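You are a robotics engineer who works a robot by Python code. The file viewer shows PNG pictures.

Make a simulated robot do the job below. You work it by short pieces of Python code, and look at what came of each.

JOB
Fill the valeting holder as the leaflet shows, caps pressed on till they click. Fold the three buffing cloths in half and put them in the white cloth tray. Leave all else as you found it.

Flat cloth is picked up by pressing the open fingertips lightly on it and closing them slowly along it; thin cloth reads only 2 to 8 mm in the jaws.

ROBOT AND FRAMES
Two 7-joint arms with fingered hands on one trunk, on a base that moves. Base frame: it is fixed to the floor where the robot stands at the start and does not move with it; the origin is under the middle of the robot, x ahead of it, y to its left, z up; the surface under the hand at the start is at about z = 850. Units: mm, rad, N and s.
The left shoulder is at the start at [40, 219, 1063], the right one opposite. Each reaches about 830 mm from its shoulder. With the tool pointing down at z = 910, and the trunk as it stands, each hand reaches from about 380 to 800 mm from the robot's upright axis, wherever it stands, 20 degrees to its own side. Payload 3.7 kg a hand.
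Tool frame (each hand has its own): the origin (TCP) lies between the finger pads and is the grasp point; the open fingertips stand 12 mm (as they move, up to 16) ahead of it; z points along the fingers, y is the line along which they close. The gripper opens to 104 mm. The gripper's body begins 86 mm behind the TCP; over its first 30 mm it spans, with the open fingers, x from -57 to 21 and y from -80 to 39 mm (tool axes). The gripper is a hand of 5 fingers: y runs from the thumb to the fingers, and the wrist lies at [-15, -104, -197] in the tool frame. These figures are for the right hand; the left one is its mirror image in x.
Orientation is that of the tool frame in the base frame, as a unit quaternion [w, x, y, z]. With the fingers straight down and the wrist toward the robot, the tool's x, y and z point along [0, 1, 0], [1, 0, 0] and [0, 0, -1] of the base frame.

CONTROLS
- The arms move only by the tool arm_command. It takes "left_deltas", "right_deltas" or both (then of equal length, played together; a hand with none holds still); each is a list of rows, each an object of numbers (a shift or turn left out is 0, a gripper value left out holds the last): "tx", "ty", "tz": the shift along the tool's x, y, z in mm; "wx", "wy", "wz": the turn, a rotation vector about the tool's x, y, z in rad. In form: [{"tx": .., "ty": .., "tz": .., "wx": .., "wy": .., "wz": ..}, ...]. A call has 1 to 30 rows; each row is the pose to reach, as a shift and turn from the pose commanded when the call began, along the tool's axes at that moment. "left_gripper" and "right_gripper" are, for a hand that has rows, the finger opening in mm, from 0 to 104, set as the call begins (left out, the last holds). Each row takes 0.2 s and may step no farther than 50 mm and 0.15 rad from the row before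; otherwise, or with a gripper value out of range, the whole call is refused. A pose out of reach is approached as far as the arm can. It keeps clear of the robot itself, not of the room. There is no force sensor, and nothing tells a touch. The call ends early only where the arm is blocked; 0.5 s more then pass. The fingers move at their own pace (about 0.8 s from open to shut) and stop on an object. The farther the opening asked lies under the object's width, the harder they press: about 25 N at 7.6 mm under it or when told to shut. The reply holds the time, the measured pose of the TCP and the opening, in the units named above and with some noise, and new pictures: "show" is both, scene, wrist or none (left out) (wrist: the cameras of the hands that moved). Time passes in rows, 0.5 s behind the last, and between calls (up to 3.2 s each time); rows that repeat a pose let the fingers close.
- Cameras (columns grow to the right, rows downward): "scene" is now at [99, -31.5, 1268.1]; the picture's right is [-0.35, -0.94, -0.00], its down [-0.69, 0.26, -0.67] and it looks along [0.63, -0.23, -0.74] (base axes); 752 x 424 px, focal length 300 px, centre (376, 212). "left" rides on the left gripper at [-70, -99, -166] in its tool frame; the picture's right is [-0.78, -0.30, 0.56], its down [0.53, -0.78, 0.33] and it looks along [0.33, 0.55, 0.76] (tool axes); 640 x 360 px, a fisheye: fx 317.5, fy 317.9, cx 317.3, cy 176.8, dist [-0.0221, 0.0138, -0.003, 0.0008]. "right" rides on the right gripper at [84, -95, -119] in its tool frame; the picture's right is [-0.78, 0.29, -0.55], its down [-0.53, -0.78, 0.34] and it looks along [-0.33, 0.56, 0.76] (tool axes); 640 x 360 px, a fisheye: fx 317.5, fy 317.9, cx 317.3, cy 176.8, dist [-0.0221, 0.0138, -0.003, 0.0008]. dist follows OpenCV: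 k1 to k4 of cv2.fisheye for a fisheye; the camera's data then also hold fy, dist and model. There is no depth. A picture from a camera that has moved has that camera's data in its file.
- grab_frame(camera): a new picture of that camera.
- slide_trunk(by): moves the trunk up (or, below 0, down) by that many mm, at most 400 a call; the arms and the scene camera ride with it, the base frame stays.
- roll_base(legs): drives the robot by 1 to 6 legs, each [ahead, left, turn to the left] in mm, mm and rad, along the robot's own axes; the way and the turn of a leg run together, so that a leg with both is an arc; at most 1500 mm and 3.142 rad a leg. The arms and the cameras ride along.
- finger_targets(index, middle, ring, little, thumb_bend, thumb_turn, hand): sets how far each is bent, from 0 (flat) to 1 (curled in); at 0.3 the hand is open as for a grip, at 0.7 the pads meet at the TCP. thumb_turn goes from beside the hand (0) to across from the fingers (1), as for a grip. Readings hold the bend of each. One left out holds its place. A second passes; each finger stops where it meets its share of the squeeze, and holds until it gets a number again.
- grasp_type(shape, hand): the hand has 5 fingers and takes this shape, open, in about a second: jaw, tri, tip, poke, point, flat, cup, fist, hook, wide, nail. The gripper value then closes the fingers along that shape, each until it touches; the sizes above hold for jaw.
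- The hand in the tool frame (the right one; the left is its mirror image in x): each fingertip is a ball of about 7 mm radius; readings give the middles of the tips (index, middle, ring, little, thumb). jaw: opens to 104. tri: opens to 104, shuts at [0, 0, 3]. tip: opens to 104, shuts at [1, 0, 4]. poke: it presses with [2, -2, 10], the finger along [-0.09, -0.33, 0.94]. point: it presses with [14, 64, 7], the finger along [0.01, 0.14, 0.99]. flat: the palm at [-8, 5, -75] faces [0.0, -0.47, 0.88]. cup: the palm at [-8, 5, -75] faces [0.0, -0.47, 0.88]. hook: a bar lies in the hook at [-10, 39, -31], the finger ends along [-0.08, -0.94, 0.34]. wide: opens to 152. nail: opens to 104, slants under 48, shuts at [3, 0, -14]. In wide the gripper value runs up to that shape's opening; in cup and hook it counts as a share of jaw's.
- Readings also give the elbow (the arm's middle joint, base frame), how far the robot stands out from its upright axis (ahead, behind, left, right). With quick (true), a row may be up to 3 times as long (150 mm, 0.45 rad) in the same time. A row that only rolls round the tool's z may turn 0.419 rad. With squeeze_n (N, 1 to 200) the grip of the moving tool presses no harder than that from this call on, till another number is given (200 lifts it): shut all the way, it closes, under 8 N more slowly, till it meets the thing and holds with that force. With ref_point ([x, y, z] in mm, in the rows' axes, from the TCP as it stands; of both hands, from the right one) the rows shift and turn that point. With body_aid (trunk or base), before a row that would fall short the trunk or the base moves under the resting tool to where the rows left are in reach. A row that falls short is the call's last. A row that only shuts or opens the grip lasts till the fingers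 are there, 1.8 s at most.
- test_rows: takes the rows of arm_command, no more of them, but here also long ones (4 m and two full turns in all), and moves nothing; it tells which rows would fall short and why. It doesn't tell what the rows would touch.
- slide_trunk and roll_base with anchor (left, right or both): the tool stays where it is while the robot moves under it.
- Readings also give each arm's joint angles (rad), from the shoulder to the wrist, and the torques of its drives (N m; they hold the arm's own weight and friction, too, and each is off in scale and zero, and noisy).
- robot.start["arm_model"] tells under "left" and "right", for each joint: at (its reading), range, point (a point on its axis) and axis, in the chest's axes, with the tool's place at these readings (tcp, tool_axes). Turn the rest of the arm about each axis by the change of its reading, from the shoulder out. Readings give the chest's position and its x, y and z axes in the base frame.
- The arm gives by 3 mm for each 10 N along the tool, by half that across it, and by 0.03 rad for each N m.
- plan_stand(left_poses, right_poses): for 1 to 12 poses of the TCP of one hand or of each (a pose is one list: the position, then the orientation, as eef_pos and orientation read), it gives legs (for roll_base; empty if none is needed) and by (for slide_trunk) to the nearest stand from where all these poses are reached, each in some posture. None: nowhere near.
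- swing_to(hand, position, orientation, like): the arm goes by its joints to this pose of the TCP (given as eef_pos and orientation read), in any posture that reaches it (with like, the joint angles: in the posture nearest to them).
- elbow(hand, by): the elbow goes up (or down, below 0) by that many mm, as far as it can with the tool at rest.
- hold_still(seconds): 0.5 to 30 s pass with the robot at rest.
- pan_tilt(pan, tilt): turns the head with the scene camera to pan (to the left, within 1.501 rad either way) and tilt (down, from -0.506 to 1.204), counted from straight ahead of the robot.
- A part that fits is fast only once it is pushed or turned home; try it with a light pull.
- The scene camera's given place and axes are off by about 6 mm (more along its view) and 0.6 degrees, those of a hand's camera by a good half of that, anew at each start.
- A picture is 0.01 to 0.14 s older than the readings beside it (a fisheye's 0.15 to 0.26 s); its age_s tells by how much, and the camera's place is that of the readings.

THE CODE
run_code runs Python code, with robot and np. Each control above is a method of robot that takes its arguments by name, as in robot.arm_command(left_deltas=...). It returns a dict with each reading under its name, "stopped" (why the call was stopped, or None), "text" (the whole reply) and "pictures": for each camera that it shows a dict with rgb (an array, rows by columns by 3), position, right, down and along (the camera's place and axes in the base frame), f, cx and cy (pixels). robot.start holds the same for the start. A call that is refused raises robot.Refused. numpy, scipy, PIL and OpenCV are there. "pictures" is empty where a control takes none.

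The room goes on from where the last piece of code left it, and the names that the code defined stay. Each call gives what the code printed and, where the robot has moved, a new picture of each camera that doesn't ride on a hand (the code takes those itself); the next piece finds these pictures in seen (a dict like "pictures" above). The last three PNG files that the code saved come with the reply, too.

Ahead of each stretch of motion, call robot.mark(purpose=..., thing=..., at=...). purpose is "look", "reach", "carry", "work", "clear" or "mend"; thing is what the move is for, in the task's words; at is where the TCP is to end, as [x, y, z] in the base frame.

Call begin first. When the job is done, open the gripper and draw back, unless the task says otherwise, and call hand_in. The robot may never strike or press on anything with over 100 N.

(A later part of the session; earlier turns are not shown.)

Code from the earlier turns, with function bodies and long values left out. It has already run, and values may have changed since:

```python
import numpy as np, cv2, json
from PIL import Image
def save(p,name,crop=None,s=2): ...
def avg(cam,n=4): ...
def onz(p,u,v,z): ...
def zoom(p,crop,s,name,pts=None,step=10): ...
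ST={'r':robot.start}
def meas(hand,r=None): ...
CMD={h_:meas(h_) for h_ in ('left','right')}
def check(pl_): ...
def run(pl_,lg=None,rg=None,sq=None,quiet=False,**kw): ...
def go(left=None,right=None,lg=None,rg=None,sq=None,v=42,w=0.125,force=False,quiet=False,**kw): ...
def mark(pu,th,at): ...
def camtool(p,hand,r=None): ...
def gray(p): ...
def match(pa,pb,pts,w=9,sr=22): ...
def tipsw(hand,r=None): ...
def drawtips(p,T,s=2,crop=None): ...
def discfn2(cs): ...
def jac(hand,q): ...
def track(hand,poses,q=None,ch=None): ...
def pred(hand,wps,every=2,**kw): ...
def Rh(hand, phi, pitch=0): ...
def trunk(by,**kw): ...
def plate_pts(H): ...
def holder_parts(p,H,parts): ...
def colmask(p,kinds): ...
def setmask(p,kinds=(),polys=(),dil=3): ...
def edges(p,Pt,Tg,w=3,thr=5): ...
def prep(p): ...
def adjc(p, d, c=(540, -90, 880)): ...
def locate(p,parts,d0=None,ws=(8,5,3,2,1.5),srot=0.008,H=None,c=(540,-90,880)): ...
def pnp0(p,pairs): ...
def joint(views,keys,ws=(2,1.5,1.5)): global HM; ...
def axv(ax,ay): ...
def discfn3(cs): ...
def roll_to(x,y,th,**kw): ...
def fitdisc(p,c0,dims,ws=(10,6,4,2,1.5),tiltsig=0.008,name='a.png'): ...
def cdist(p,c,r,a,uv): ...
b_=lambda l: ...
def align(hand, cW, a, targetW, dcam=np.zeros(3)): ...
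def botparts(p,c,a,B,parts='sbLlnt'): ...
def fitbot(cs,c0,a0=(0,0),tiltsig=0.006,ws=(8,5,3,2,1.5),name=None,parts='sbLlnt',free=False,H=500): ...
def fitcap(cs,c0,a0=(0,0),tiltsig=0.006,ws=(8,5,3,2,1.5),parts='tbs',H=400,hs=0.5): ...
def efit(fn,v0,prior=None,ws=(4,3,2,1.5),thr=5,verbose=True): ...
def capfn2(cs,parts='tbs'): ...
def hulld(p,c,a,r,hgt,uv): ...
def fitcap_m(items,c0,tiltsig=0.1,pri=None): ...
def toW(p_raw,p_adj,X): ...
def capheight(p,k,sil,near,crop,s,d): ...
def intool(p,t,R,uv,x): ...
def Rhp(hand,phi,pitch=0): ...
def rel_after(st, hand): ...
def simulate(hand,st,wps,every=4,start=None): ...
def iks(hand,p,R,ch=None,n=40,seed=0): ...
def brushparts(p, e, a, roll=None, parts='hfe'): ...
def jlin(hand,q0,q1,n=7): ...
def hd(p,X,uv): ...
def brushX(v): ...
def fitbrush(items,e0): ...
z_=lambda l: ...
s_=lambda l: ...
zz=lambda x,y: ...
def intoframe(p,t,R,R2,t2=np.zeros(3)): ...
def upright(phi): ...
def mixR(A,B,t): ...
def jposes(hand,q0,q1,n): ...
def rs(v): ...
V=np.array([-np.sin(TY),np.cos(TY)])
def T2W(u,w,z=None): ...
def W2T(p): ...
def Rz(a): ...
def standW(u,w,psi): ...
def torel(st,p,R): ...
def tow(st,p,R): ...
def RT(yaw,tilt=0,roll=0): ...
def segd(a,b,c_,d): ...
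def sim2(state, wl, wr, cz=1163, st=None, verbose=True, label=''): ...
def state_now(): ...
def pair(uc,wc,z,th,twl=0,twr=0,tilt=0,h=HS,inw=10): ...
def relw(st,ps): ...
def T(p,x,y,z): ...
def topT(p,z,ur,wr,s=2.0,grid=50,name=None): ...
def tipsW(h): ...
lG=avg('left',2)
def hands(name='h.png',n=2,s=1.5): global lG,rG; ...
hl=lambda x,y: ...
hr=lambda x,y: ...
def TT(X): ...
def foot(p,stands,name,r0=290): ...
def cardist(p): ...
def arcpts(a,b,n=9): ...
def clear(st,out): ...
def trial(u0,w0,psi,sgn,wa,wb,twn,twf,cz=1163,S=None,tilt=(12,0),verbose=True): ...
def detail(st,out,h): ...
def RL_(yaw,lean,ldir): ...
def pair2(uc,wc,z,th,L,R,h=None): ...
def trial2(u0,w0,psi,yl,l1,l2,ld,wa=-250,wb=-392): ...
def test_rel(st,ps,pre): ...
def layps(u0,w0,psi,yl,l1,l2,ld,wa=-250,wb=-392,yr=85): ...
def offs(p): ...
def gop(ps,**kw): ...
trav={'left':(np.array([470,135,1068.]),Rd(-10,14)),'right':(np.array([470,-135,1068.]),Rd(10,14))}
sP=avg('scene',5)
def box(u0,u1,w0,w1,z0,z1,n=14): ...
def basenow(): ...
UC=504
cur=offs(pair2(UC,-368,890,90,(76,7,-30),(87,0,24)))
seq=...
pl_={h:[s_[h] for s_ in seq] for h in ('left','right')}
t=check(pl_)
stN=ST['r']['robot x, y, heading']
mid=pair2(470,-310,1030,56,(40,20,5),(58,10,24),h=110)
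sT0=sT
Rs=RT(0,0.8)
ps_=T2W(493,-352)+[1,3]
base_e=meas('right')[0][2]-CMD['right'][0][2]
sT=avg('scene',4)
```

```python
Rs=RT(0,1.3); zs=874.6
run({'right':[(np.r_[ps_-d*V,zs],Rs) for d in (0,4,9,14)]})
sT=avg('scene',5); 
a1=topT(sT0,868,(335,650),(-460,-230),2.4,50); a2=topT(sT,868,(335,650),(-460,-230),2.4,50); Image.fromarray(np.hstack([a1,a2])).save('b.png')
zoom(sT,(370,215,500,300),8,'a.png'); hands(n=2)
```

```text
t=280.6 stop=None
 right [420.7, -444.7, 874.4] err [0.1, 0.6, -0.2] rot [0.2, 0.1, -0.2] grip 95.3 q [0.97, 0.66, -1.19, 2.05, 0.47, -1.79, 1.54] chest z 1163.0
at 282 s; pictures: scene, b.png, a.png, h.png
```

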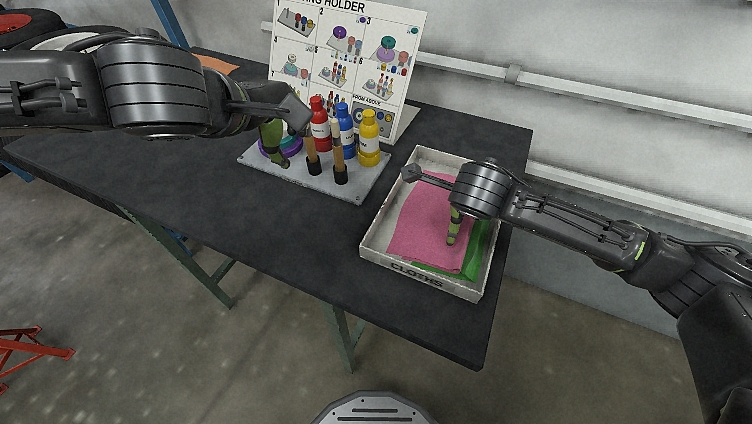

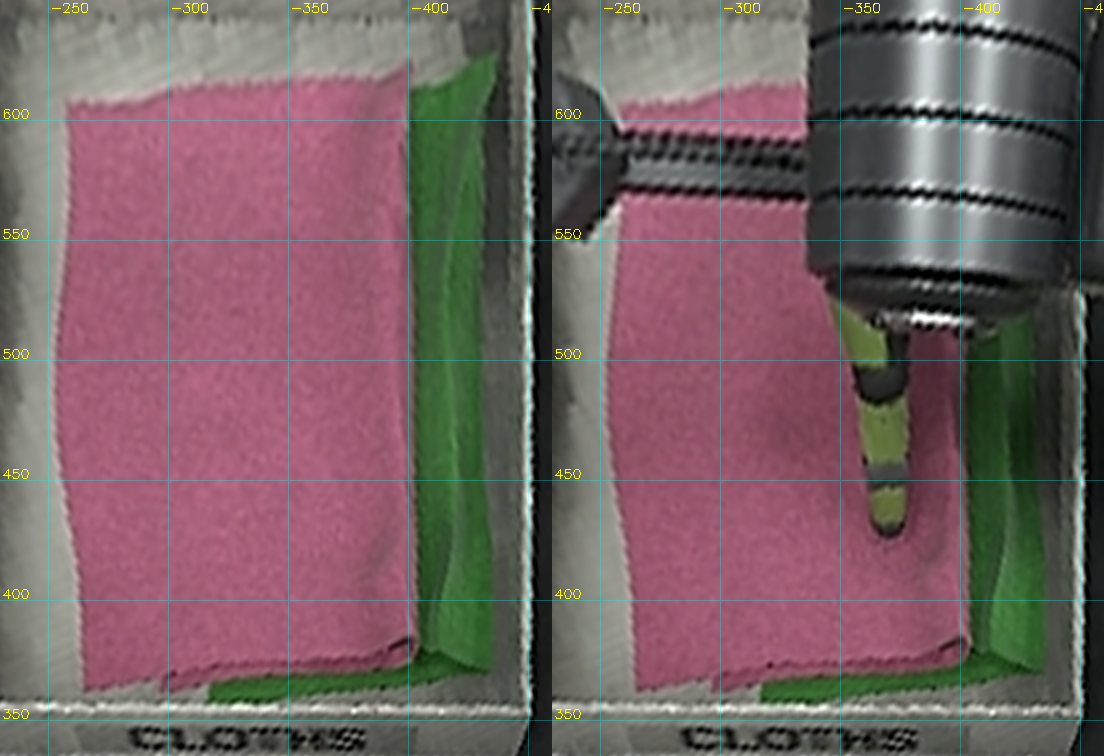

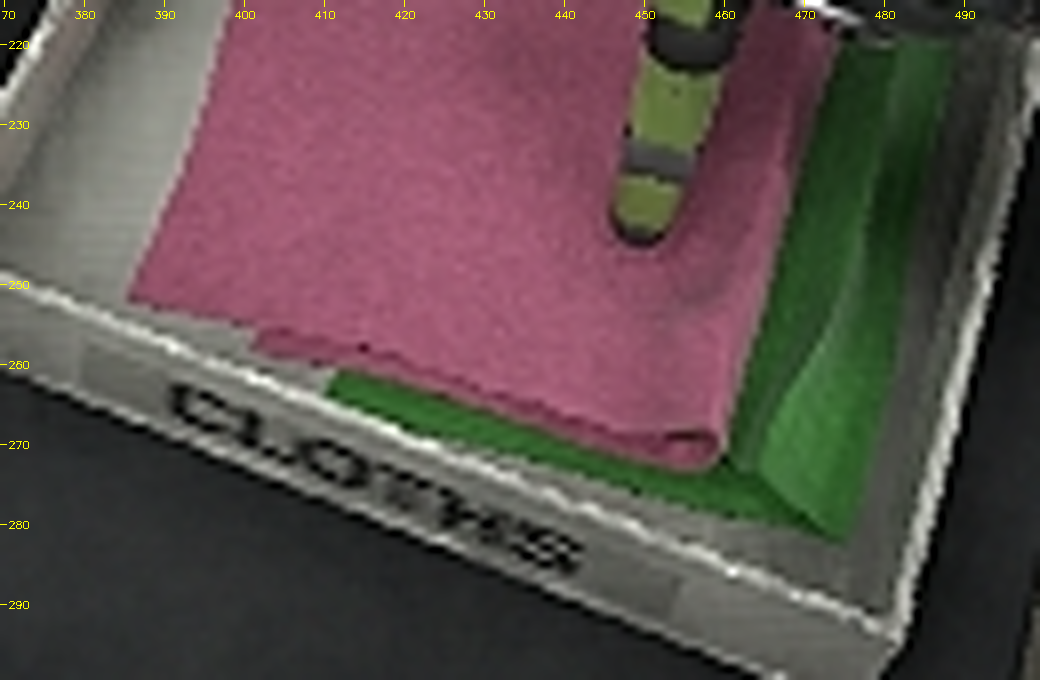

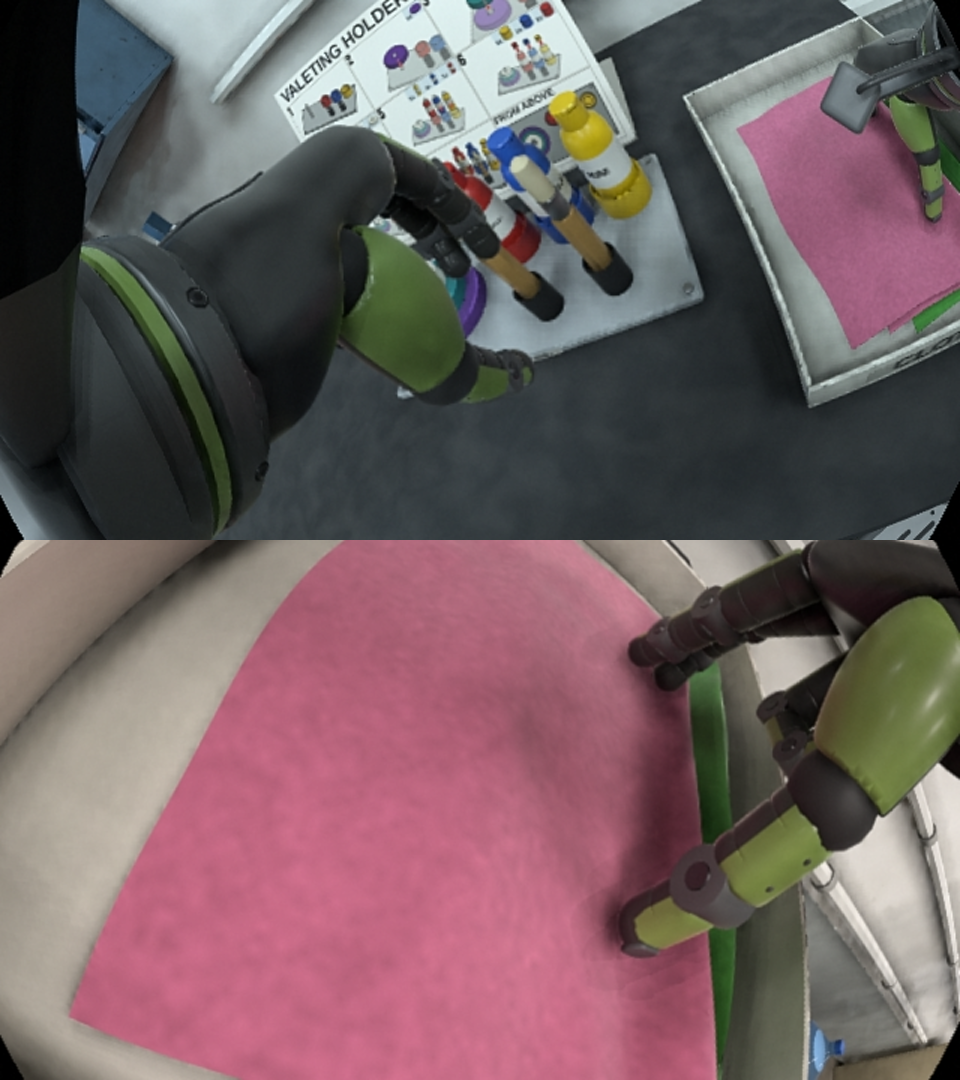

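```python
ps_=T2W(493,-349)+[1,3]
run({'right':[(np.r_[ps_-8*V,874.6],Rs),(np.r_[ps_,874],Rs),(np.r_[ps_,872.3],Rs)]})
for z in (870.8,869.3,868):
    e=meas('right')[0][2]-CMD['right'][0][2]; print(e,ST['r']['right_joint torques'])
    if e>1.1: break
    run({'right':[(np.r_[ps_,z],Rs)]})
print(CMD['right'][0],meas('right')[0],ST['r']['right_joint torques'])
hands(n=2)
```

```text
t=285.3 stop=None
 right [423.8, -427.5, 872.8] err [0.1, 1.0, 0.5] rot [0.0, 0.1, -0.2] grip 95.3 q [0.98, 0.6, -1.2, 2.0, 0.45, -1.8, 1.54] chest z 1163.0
0.5 [12.87, 1.85, 5.49, 2.33, -0.78, 0.17, 0.0]
t=286.0 stop=None
 right [423.6, -428.2, 870.7] err [-0.1, 0.3, -0.1] rot [0.0, 0.1, -0.2] grip 95.3 q [0.98, 0.6, -1.2, 2.0, 0.45, -1.8, 1.54] chest z 1163.0
-0.09999999999990905 [13.29, 1.48, 5.33, 2.19, -0.79, 0.21, 0.02]
t=286.5 stop=None
 right [423.8, -428.0, 870.0] err [0.1, 0.5, 0.7] rot [0.2, 0.1, -0.2] grip 95.3 q [0.97, 0.6, -1.2, 2.0, 0.45, -1.79, 1.54] chest z 1163.0
0.7000000000000455 [12.87, 1.27, 5.46, 1.95, -0.67, 0.12, -0.03]
t=287.1 stop=None
 right [423.6, -428.1, 869.0] err [-0.1, 0.4, 1.0] rot [0.2, -0.1, -0.2] grip 95.2 q [0.99, 0.61, -1.22, 2.0, 0.45, -1.78, 1.55] chest z 1163.0
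[ 423.65 -428.53  868.  ] [ 423.6 -428.1  869. ] [12.38, 2.56, 4.59, 1.57, -0.24, 0.05, -0.06]
at 288 s; pictures: scene, h.png
```

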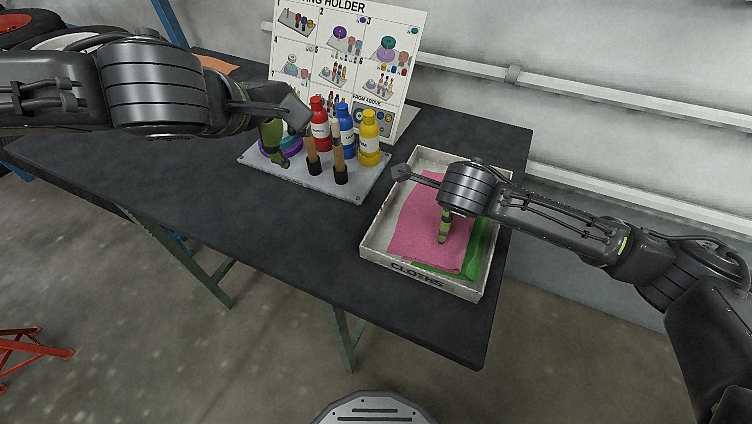

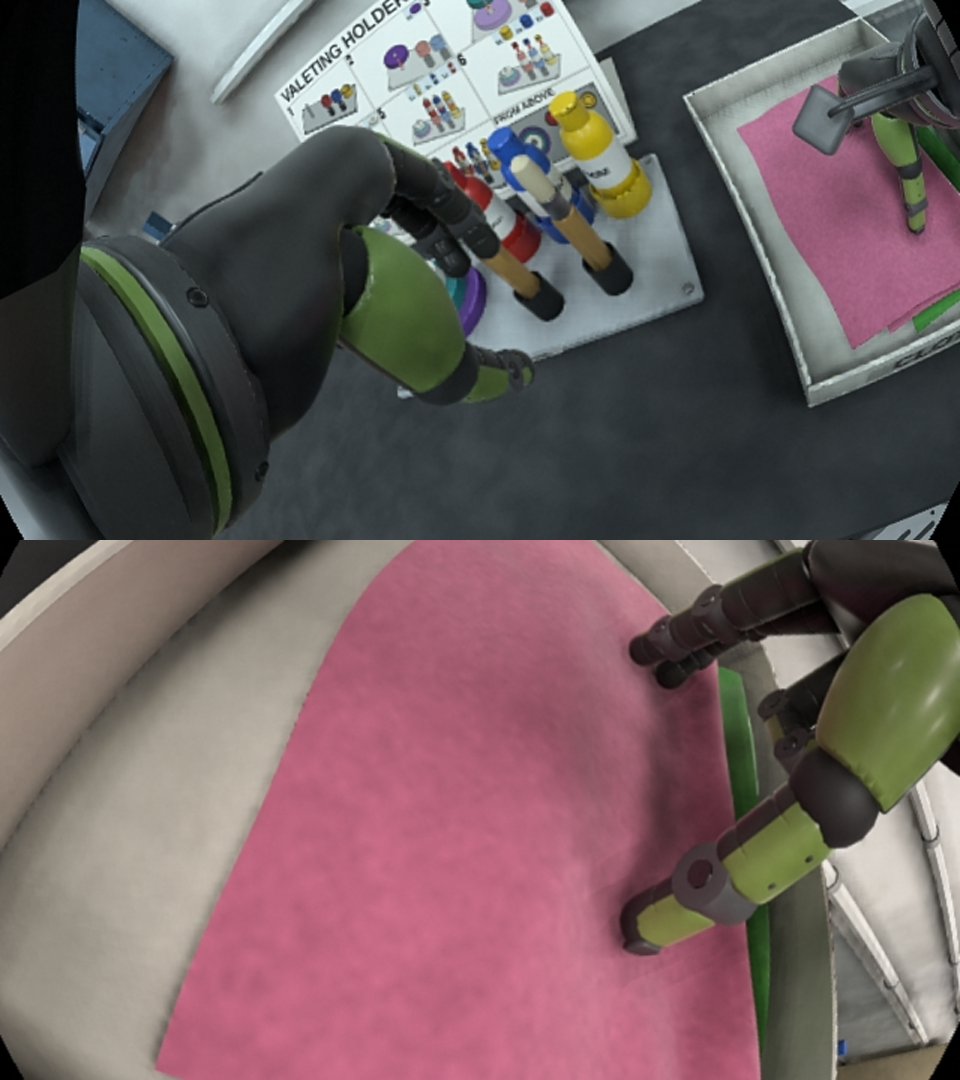

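```python
zs=868
run({'right':[(np.r_[ps_-d*V,zs],Rs) for d in (4,9,14)]})
sT=avg('scene',4); 
a1=topT(sT0,868,(335,650),(-460,-230),2.4,50); a2=topT(sT,868,(335,650),(-460,-230),2.4,50); Image.fromarray(np.hstack([a1,a2])).save('b.png')
zoom(sT,(370,215,500,300),8,'a.png'); hands(n=1)
```

```text
t=290.5 stop=None
 right [420.9, -441.7, 869.8] err [-0.3, 0.6, 1.8] rot [0.4, 0.0, -0.2] grip 92.5 q [0.97, 0.65, -1.21, 2.04, 0.46, -1.78, 1.55] chest z 1162.9
at 292 s; pictures: scene, b.png, a.png, h.png
```

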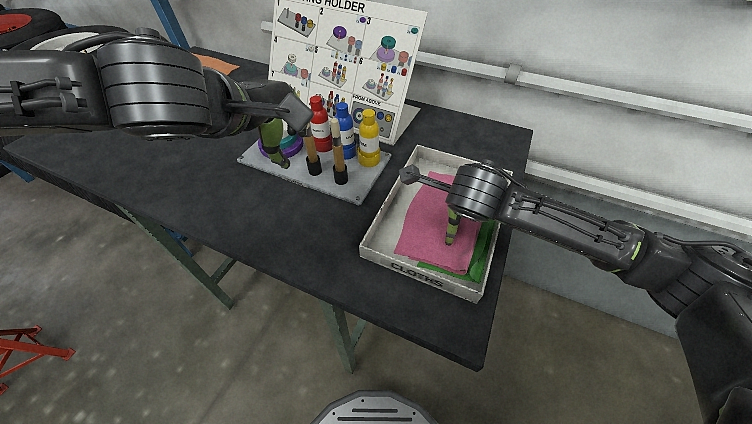

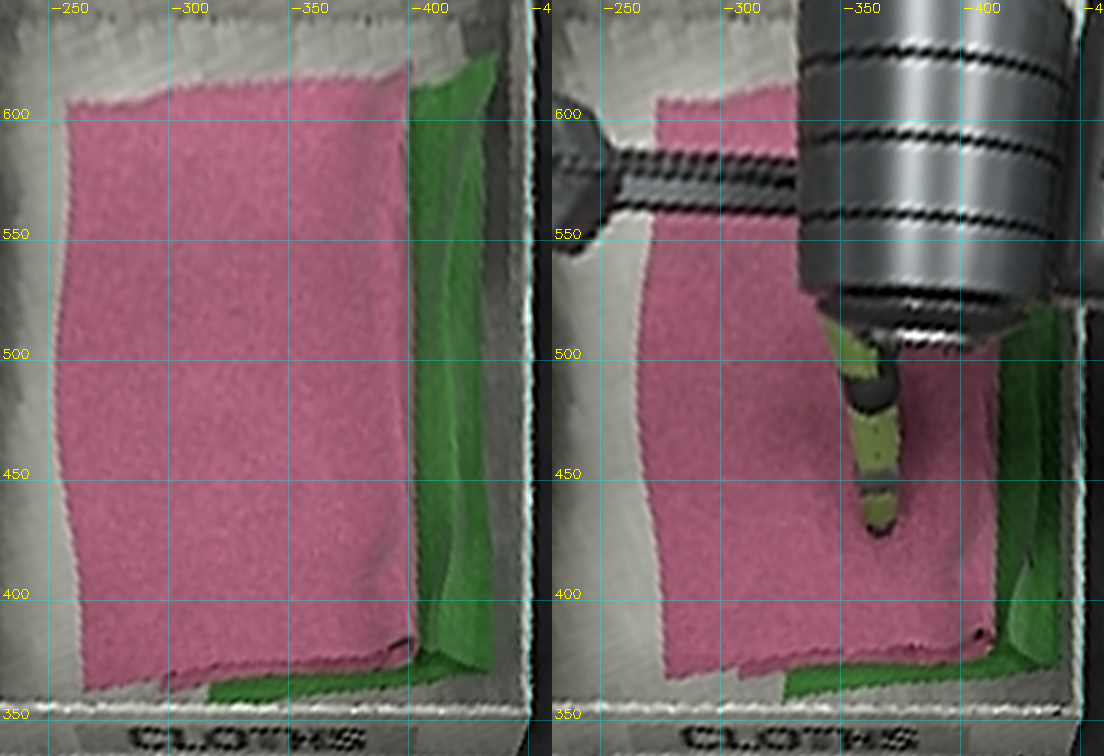

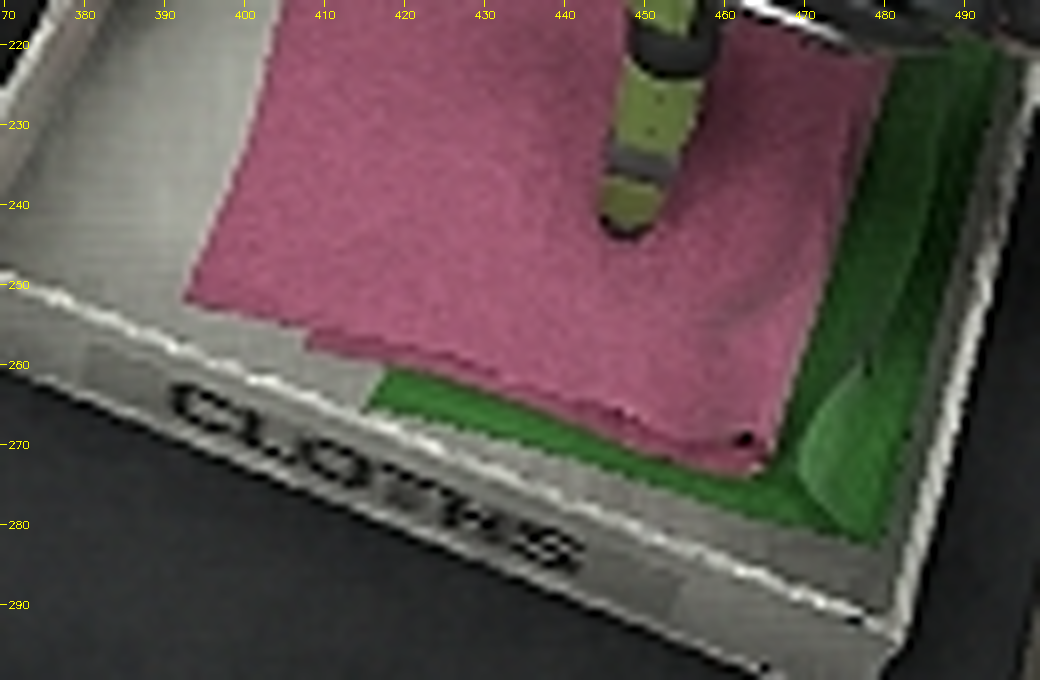

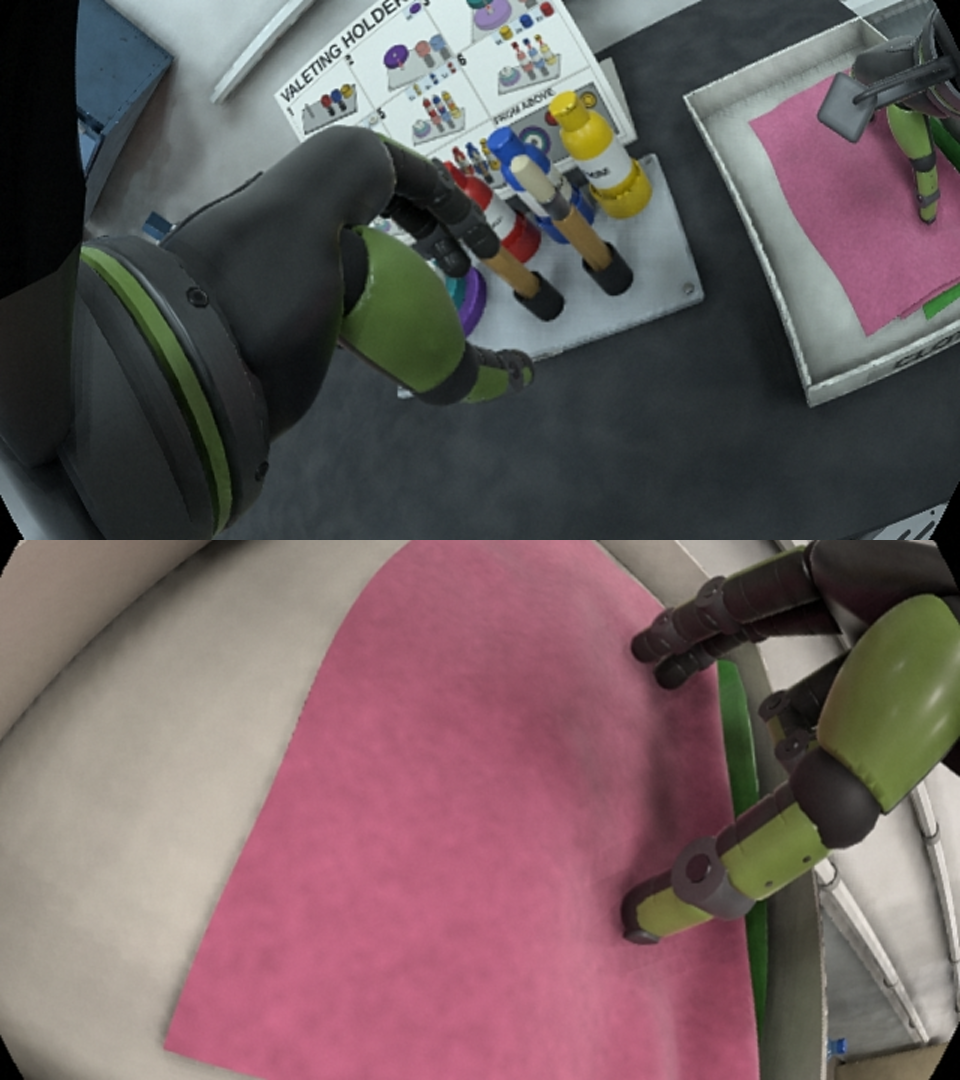

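```python
mark('mend','pink cloth',list(np.r_[ps_+8*V,868].round()))
run({'right':[(np.r_[ps_-d*V,868.3],Rs) for d in (9,2,-4,-8,-8)]+[(np.r_[ps_+8*V,z],Rs) for z in (874,890)]})
mark('clear','pink cloth',list(tow(stN,*trav['right'])[0].round()))
go(right=[tow(stN,*trav['right'])],rg=44)
sT=avg('scene',6); zoom(sT,(340,130,530,320),6,'a.png'); topT(sT,868,(320,690),(-470,-190),3,50,'b.png'); hands(n=3)
print('pink at 36 mm lift: front',W2T(onz(sP,320,254.3,857)),'back',W2T(onz(sP,320,181.3,857)))
```

```text
t=294.2 stop=None
 right [424.9, -420.0, 890.0] err [-0.2, 0.7, 0.0] rot [0.0, 0.1, -0.2] grip 95.9 q [1.02, 0.58, -1.18, 2.0, 0.48, -1.84, 1.53] chest z 1162.9
t=296.2 stop=None
 right [409.8, -425.5, 1068.5] err [-0.1, -0.4, 0.5] rot [0.2, -0.1, -0.1] grip 42.6 q [1.28, 0.81, -0.95, 2.27, 0.85, -1.62, 1.04] chest z 1162.0
pink at 36 mm lift: front [311.94 603.03] back [506.04 629.93]
at 296 s; pictures: scene, a.png, b.png, h.png
```

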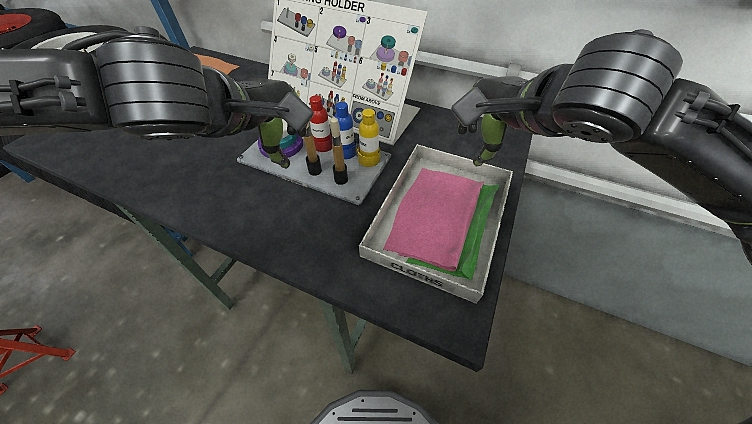

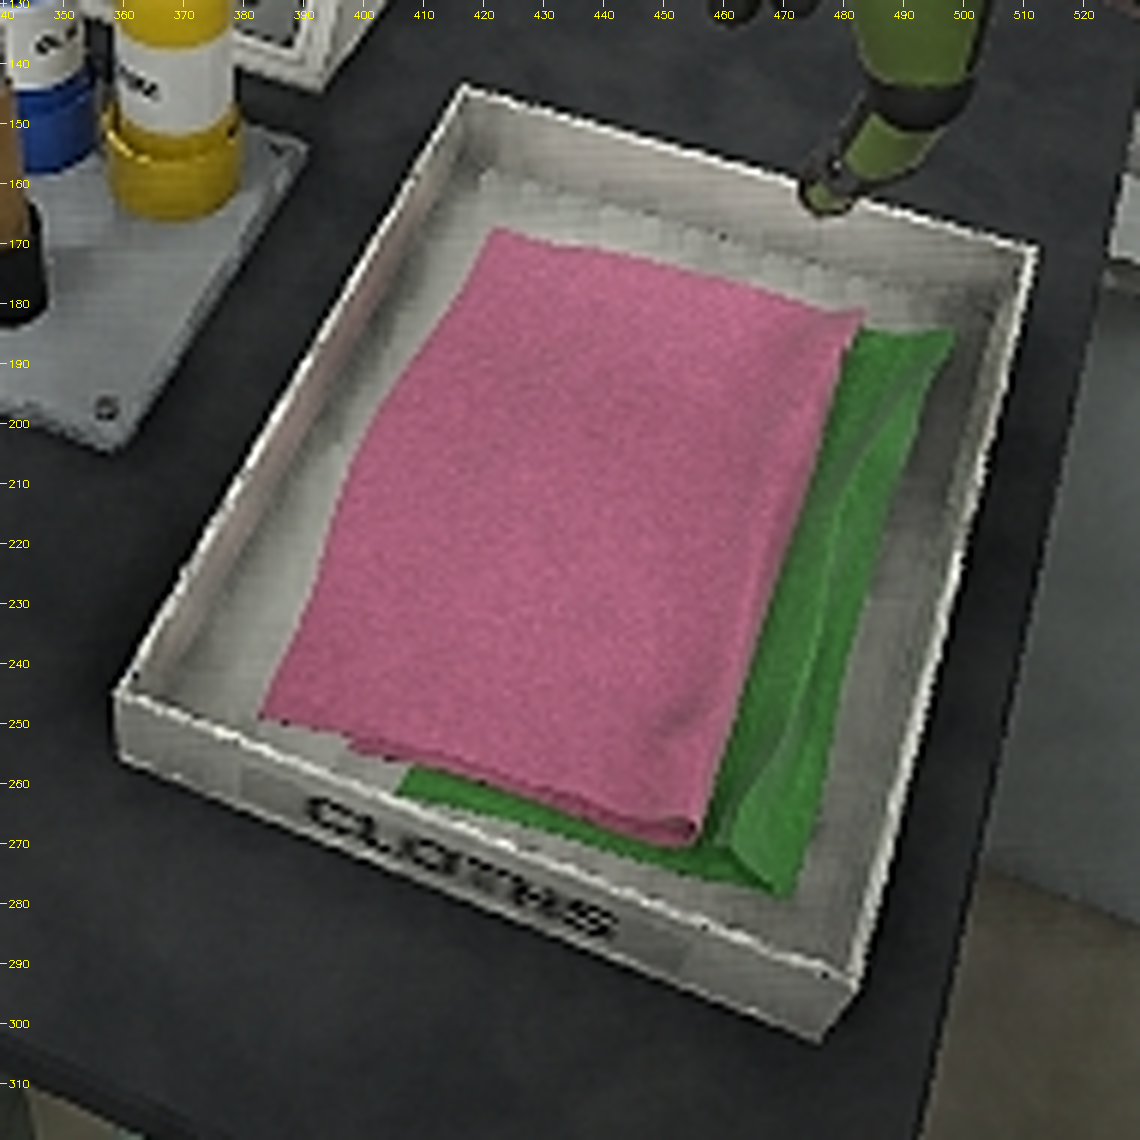

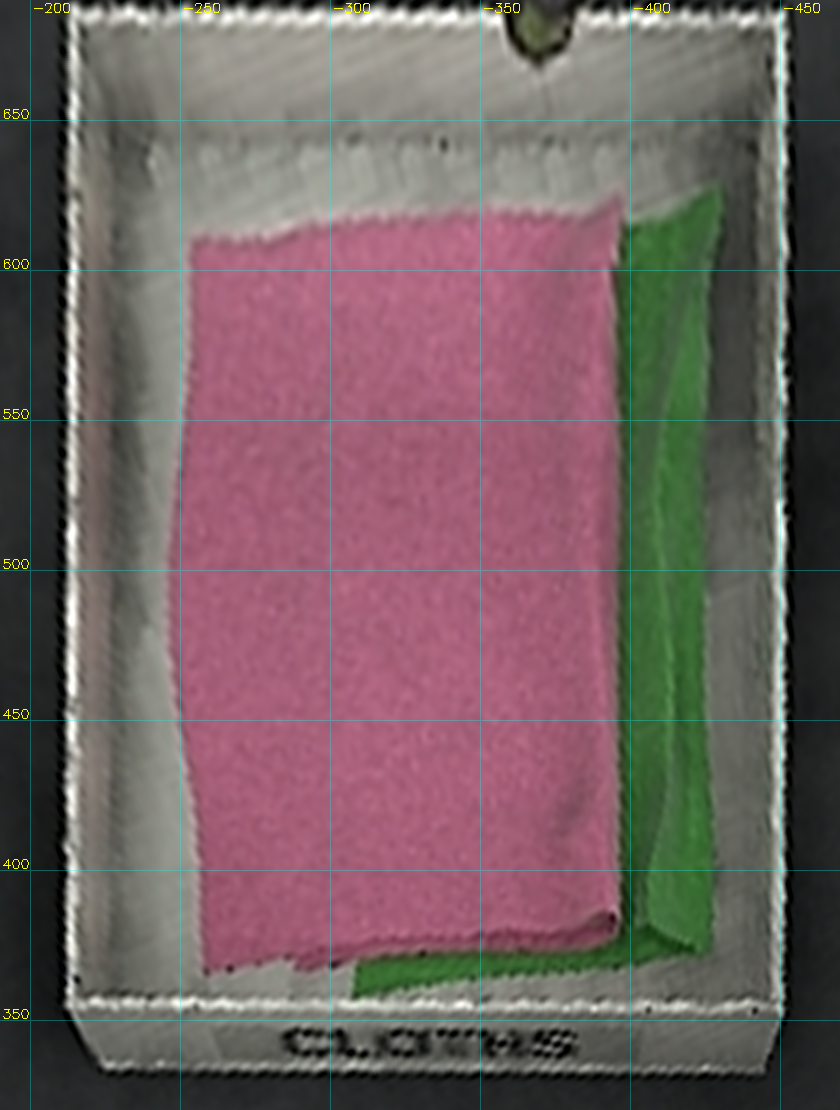

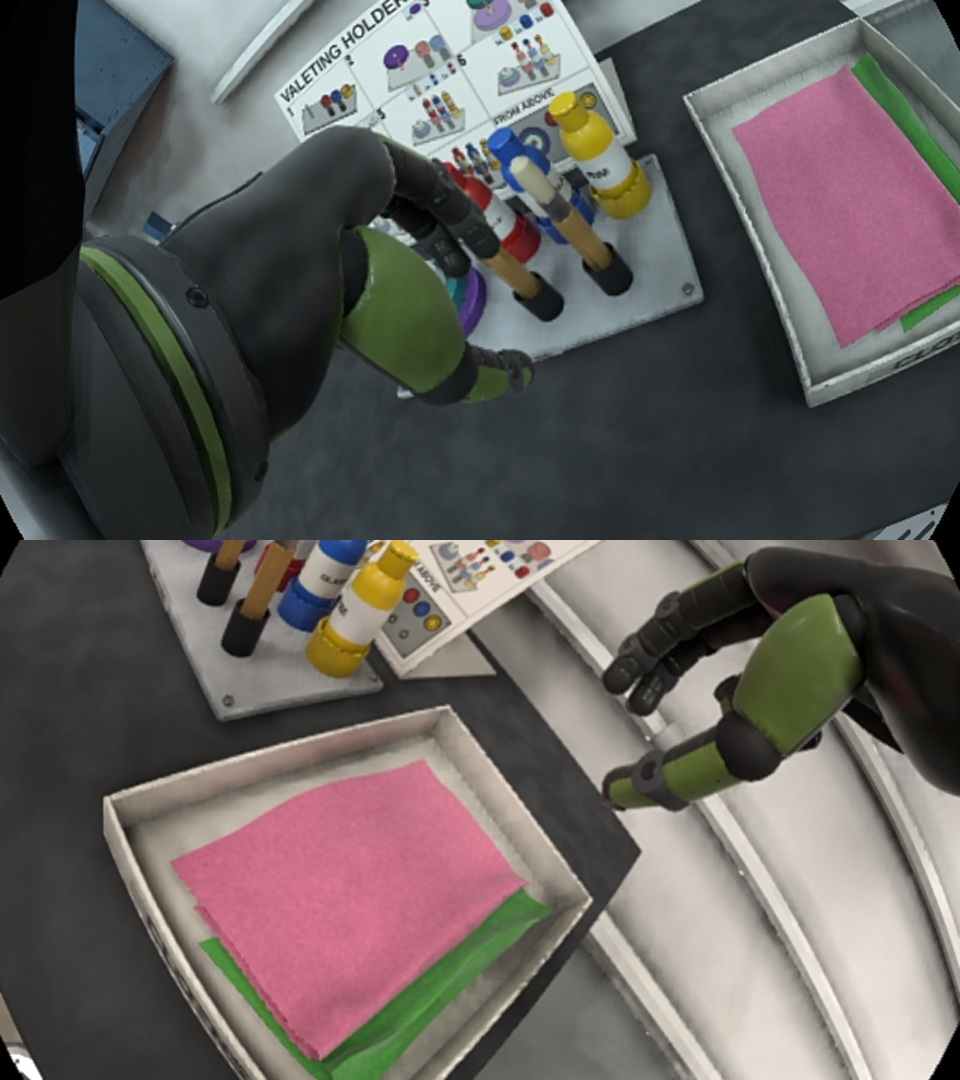

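```python
stand=(-65,430,0); stO=standW(*stand)
A=arcpts(basenow(),stand,19); lg_=min(min(np.hypot(*(p-[276,-178])),np.hypot(*(p-[277,452]))) for p,h in A); print('leg',lg_)
wl=[torel(stO,T2W(570,615,950),RT(-8,4)),torel(stO,T2W(630,626,866),RT(-8,1)),torel(stO,T2W(327,470,866),RT(-8,1))]
S1,res,dm,out=sim2(state_now(),wl,None); detail(stO,out,'left')
assert lg_>318
mark('reach','orange cloth',list(T2W(630,626,866).round()))
r=roll_to(*stO); print(r['stopped'],basenow())
sO=avg('scene',4); topT(sO,857,(220,900),(300,860),1.5,50,'a.png')
```

```text
leg 328.68142123273805
 N=26
   left err 0.0 margin 0.29(j4) elbow z 1145..1250 end [ 332.  344. 1157.] q [ 1.58  0.45 -1.97  2.22  0.65 -1.38  1.84]
   right err 0.0 margin 0.26(j4) elbow z 1108..1108 end [ 265. -434. 1109.] q [ 1.28  0.8  -0.96  2.26  0.84 -1.61  1.03]
   arm-arm 249
     [ 420.  570. 1061.] [ 2.01  0.88 -1.83  2.2   1.   -1.15  1.33] el [ 173.  884. 1250.] wr [ 278.  610. 1230.] e 0
     [ 443.  578. 1049.] [ 1.98  0.87 -1.85  2.11  1.   -1.1   1.27] el [ 178.  881. 1245.] wr [ 304.  617. 1221.] e 0
     [ 466.  586. 1036.] [ 1.94  0.85 -1.87  2.01  1.01 -1.05  1.21] el [ 185.  877. 1239.] wr [ 330.  623. 1210.] e 0
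     [ 487.  592. 1022.] [ 1.91  0.82 -1.88  1.92  1.03 -1.    1.16] el [ 193.  871. 1233.] wr [ 356.  629. 1199.] e 0
     [ 508.  599. 1006.] [ 1.87  0.79 -1.9   1.82  1.06 -0.95  1.1 ] el [ 202.  864. 1227.] wr [ 380.  634. 1187.] e 0
     [527. 604. 990.] [ 1.84  0.75 -1.91  1.71  1.09 -0.9   1.05] el [ 211.  855. 1221.] wr [ 404.  638. 1173.] e 0
     [546. 609. 973.] [ 1.8   0.71 -1.92  1.61  1.12 -0.86  0.99] el [ 221.  845. 1213.] wr [ 426.  642. 1159.] e 0
     [564. 614. 956.] [ 1.76  0.67 -1.92  1.5   1.17 -0.82  0.92] el [ 231.  834. 1205.] wr [ 448.  645. 1144.] e 0
     [583. 618. 935.] [ 1.71  0.62 -1.93  1.38  1.21 -0.78  0.85] el [ 242.  821. 1193.] wr [ 470.  649. 1126.] e 0
     [603. 621. 908.] [ 1.64  0.56 -1.93  1.23  1.26 -0.72  0.76] el [ 253.  804. 1176.] wr [ 492.  652. 1100.] e 0
     [620. 624. 882.] [ 1.58  0.49 -1.92  1.07  1.33 -0.68  0.66] el [ 262.  785. 1158.] wr [ 512.  655. 1075.] e 0
     [630. 626. 867.] [ 1.53  0.45 -1.9   0.96  1.39 -0.66  0.57] el [ 268.  772. 1146.] wr [ 524.  656. 1062.] e 0
     [629. 626. 866.] [ 1.53  0.45 -1.9   0.96  1.39 -0.67  0.56] el [ 268.  771. 1145.] wr [ 525.  655. 1061.] e 0
     [626. 623. 866.] [ 1.54  0.45 -1.91  0.99  1.37 -0.67  0.59] el [ 267.  773. 1147.] wr [ 521.  653. 1061.] e 0
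     [619. 619. 866.] [ 1.55  0.47 -1.92  1.04  1.34 -0.67  0.65] el [ 266.  777. 1150.] wr [ 515.  649. 1061.] e 0
     [610. 612. 866.] [ 1.56  0.48 -1.94  1.11  1.29 -0.68  0.73] el [ 264.  782. 1154.] wr [ 505.  642. 1061.] e 0
     [596. 604. 866.] [ 1.58  0.5  -1.96  1.19  1.23 -0.69  0.82] el [ 261.  788. 1159.] wr [ 492.  634. 1061.] e 0
     [579. 594. 866.] [ 1.6   0.52 -1.98  1.29  1.15 -0.71  0.93] el [ 258.  794. 1163.] wr [ 475.  624. 1061.] e 0
     [558. 583. 866.] [ 1.61  0.55 -1.99  1.4   1.06 -0.75  1.05] el [ 255.  801. 1167.] wr [ 454.  612. 1061.] e 0
     [533. 569. 866.] [ 1.63  0.57 -1.99  1.53  0.98 -0.8   1.17] el [ 252.  806. 1170.] wr [ 428.  599. 1061.] e 0
     [504. 554. 866.] [ 1.63  0.58 -1.99  1.66  0.9  -0.87  1.3 ] el [ 249.  810. 1172.] wr [ 399.  584. 1061.] e 0
     [470. 536. 866.] [ 1.63  0.59 -1.99  1.79  0.82 -0.96  1.42] el [ 248.  812. 1172.] wr [ 365.  566. 1061.] e 0
     [431. 518. 866.] [ 1.63  0.58 -1.99  1.93  0.75 -1.07  1.54] el [ 250.  809. 1170.] wr [ 326.  547. 1061.] e 0
     [387. 497. 866.] [ 1.61  0.54 -1.98  2.07  0.7  -1.19  1.67] el [ 255.  800. 1166.] wr [ 282.  527. 1061.] e 0
     [348. 479. 866.] [ 1.59  0.49 -1.97  2.17  0.66 -1.31  1.78] el [ 263.  785. 1161.] wr [ 243.  509. 1061.] e 0
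     [327. 470. 866.] [ 1.58  0.45 -1.97  2.22  0.65 -1.38  1.84] el [ 267.  774. 1157.] wr [ 222.  500. 1061.] e 0
[116.87760644433584, 842.4826840778023, -0.41776891295541596] [-4.6, 437.6, -0.15]
t=301.1 stop=None
 left [482.3, 495.7, 1068.5] err [0.0, 0.0, 0.0] rot [0.0, 0.0, 0.0] grip 43.0 q [2.04, 0.88, -1.81, 2.26, 1.0, -1.19, 1.37]
 right [440.7, 228.3, 1068.1] err [0.0, 0.0, 0.0] rot [0.0, 0.0, 0.0] grip 42.6 q [1.28, 0.81, -0.95, 2.27, 0.85, -1.62, 1.04] chest z 1161.9
None (np.float64(-82.76972050940888), np.float64(429.72560241018266), np.float64(1.705633073037652))
at 301 s; pictures: scene, a.png
```

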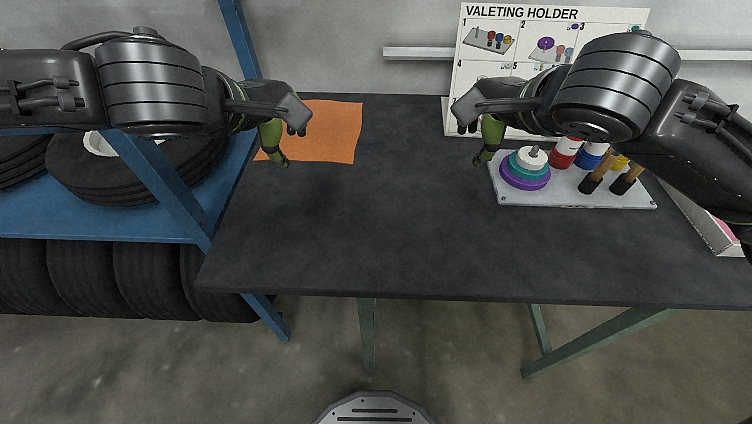

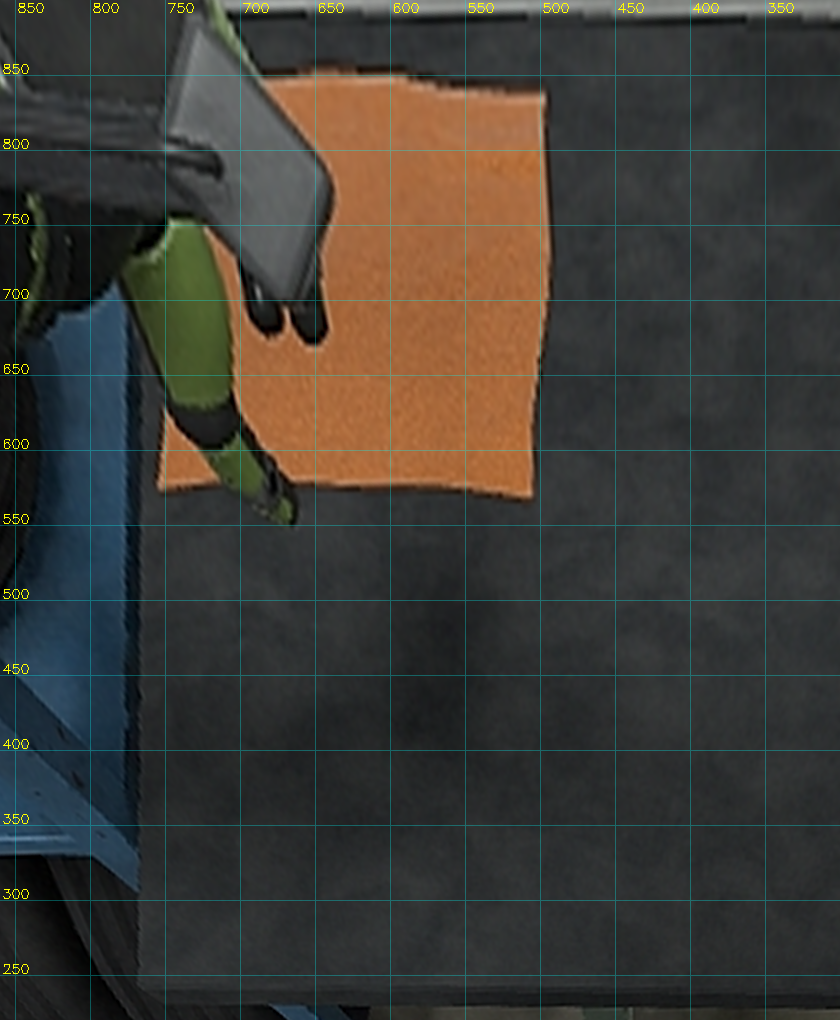

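```python
Ro=RT(-8,0.7); po=T2W(634,627)
go(left=[(T2W(572,615,945),RT(-8,4)),(np.r_[po,876],Ro)],lg=58)
for z in (868,865,863):
    run({'left':[(np.r_[po,z],Ro)]}); e=meas('left')[0][2]-z; print(ST['r']['left_joint torques'])
    if e>2.0: break
sO=avg('scene',3); zoom(sO,(220,80,400,230),6,'a.png'); lG=avg('left',2); save(lG,'l.png')
```

```text
t=303.3 stop=None
 left [735.8, 503.9, 875.5] err [-0.1, 0.4, -0.5] rot [-0.2, -0.1, -0.1] grip 57.2 q [1.5, 0.35, -1.79, 0.77, 1.47, -0.71, 0.37] chest z 1162.3
t=303.9 stop=None
 left [736.1, 504.4, 868.2] err [0.2, 0.9, 0.2] rot [-0.2, -0.1, -0.1] grip 57.2 q [1.48, 0.34, -1.79, 0.76, 1.47, -0.7, 0.37] chest z 1162.3
[16.39, 0.79, 5.17, -0.75, -0.25, 0.61, -0.02]
t=304.2 stop=None
 left [736.5, 503.9, 867.9] err [0.6, 0.4, 2.9] rot [-0.2, -0.1, -0.1] grip 57.5 q [1.48, 0.34, -1.79, 0.75, 1.47, -0.7, 0.36] chest z 1162.4
[13.72, 0.64, 5.38, -1.27, -0.14, 0.24, -0.15]
at 304 s; pictures: scene, a.png, l.png
```

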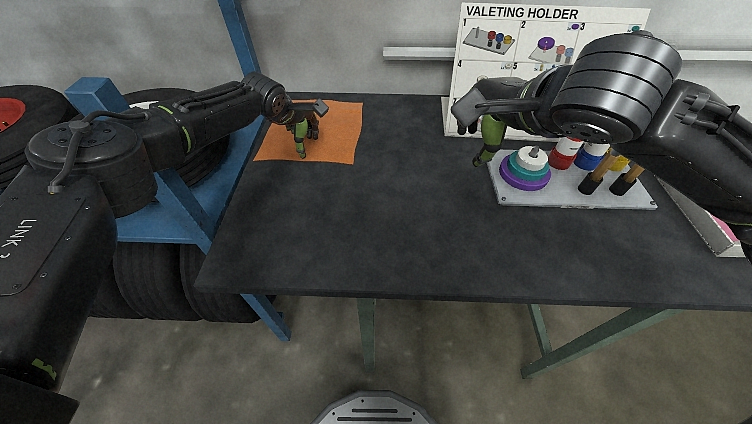

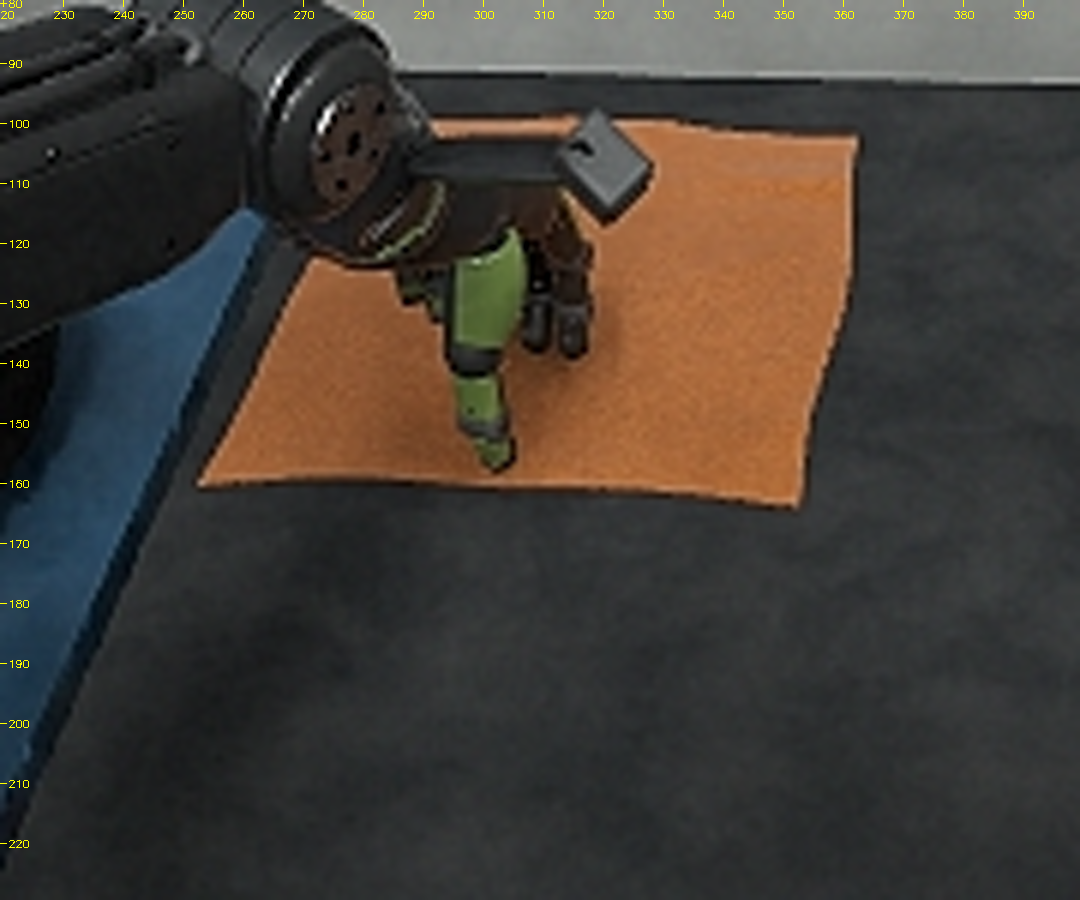

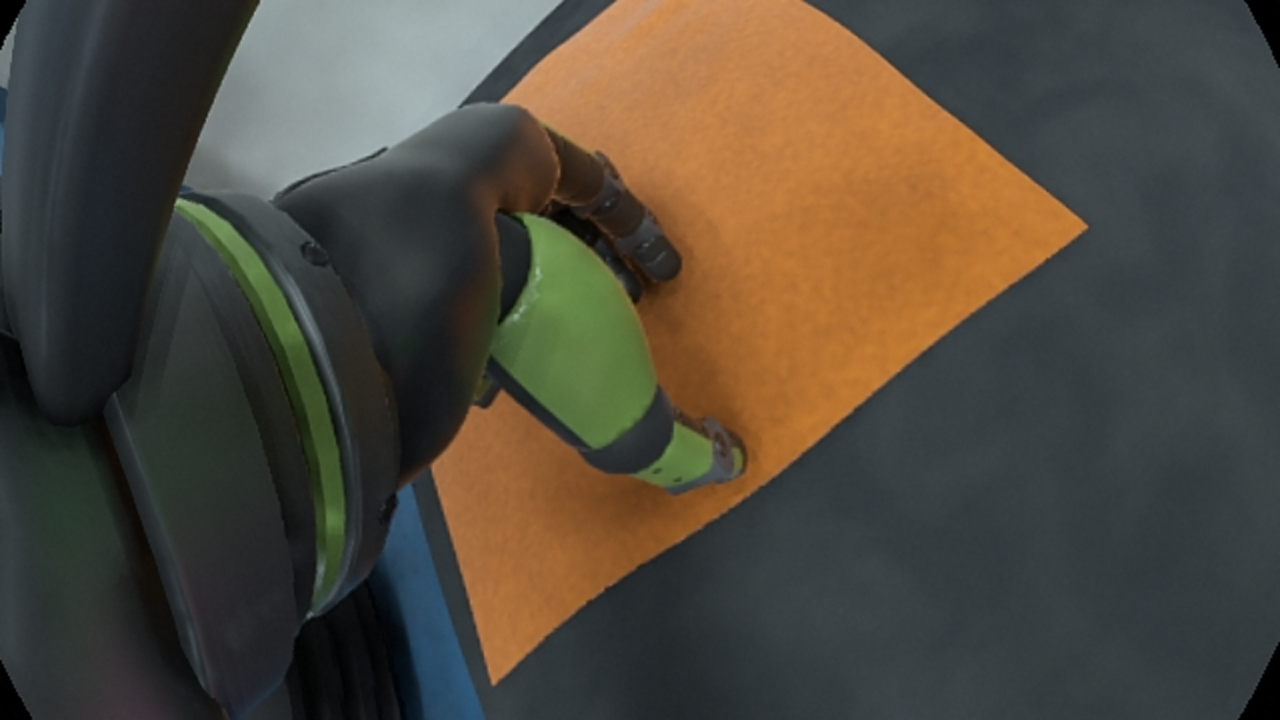

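```python
mark('work','orange cloth',list(T2W(336,520,865).round()))
go(left=[(T2W(336,520,864.8),Ro)],v=26)
sO=avg('scene',4); topT(sO,857,(220,680),(300,760),2,50,'a.png'); lG=avg('left',2); save(lG,'l.png')
```

```text
t=307.5 stop=None
 left [424.9, 451.6, 867.0] err [1.3, 0.1, 2.2] rot [0.2, -0.1, -0.1] grip 60.0 q [1.6, 0.62, -1.97, 2.21, 0.65, -1.25, 1.68] chest z 1161.7
at 309 s; pictures: scene, a.png, l.png
```

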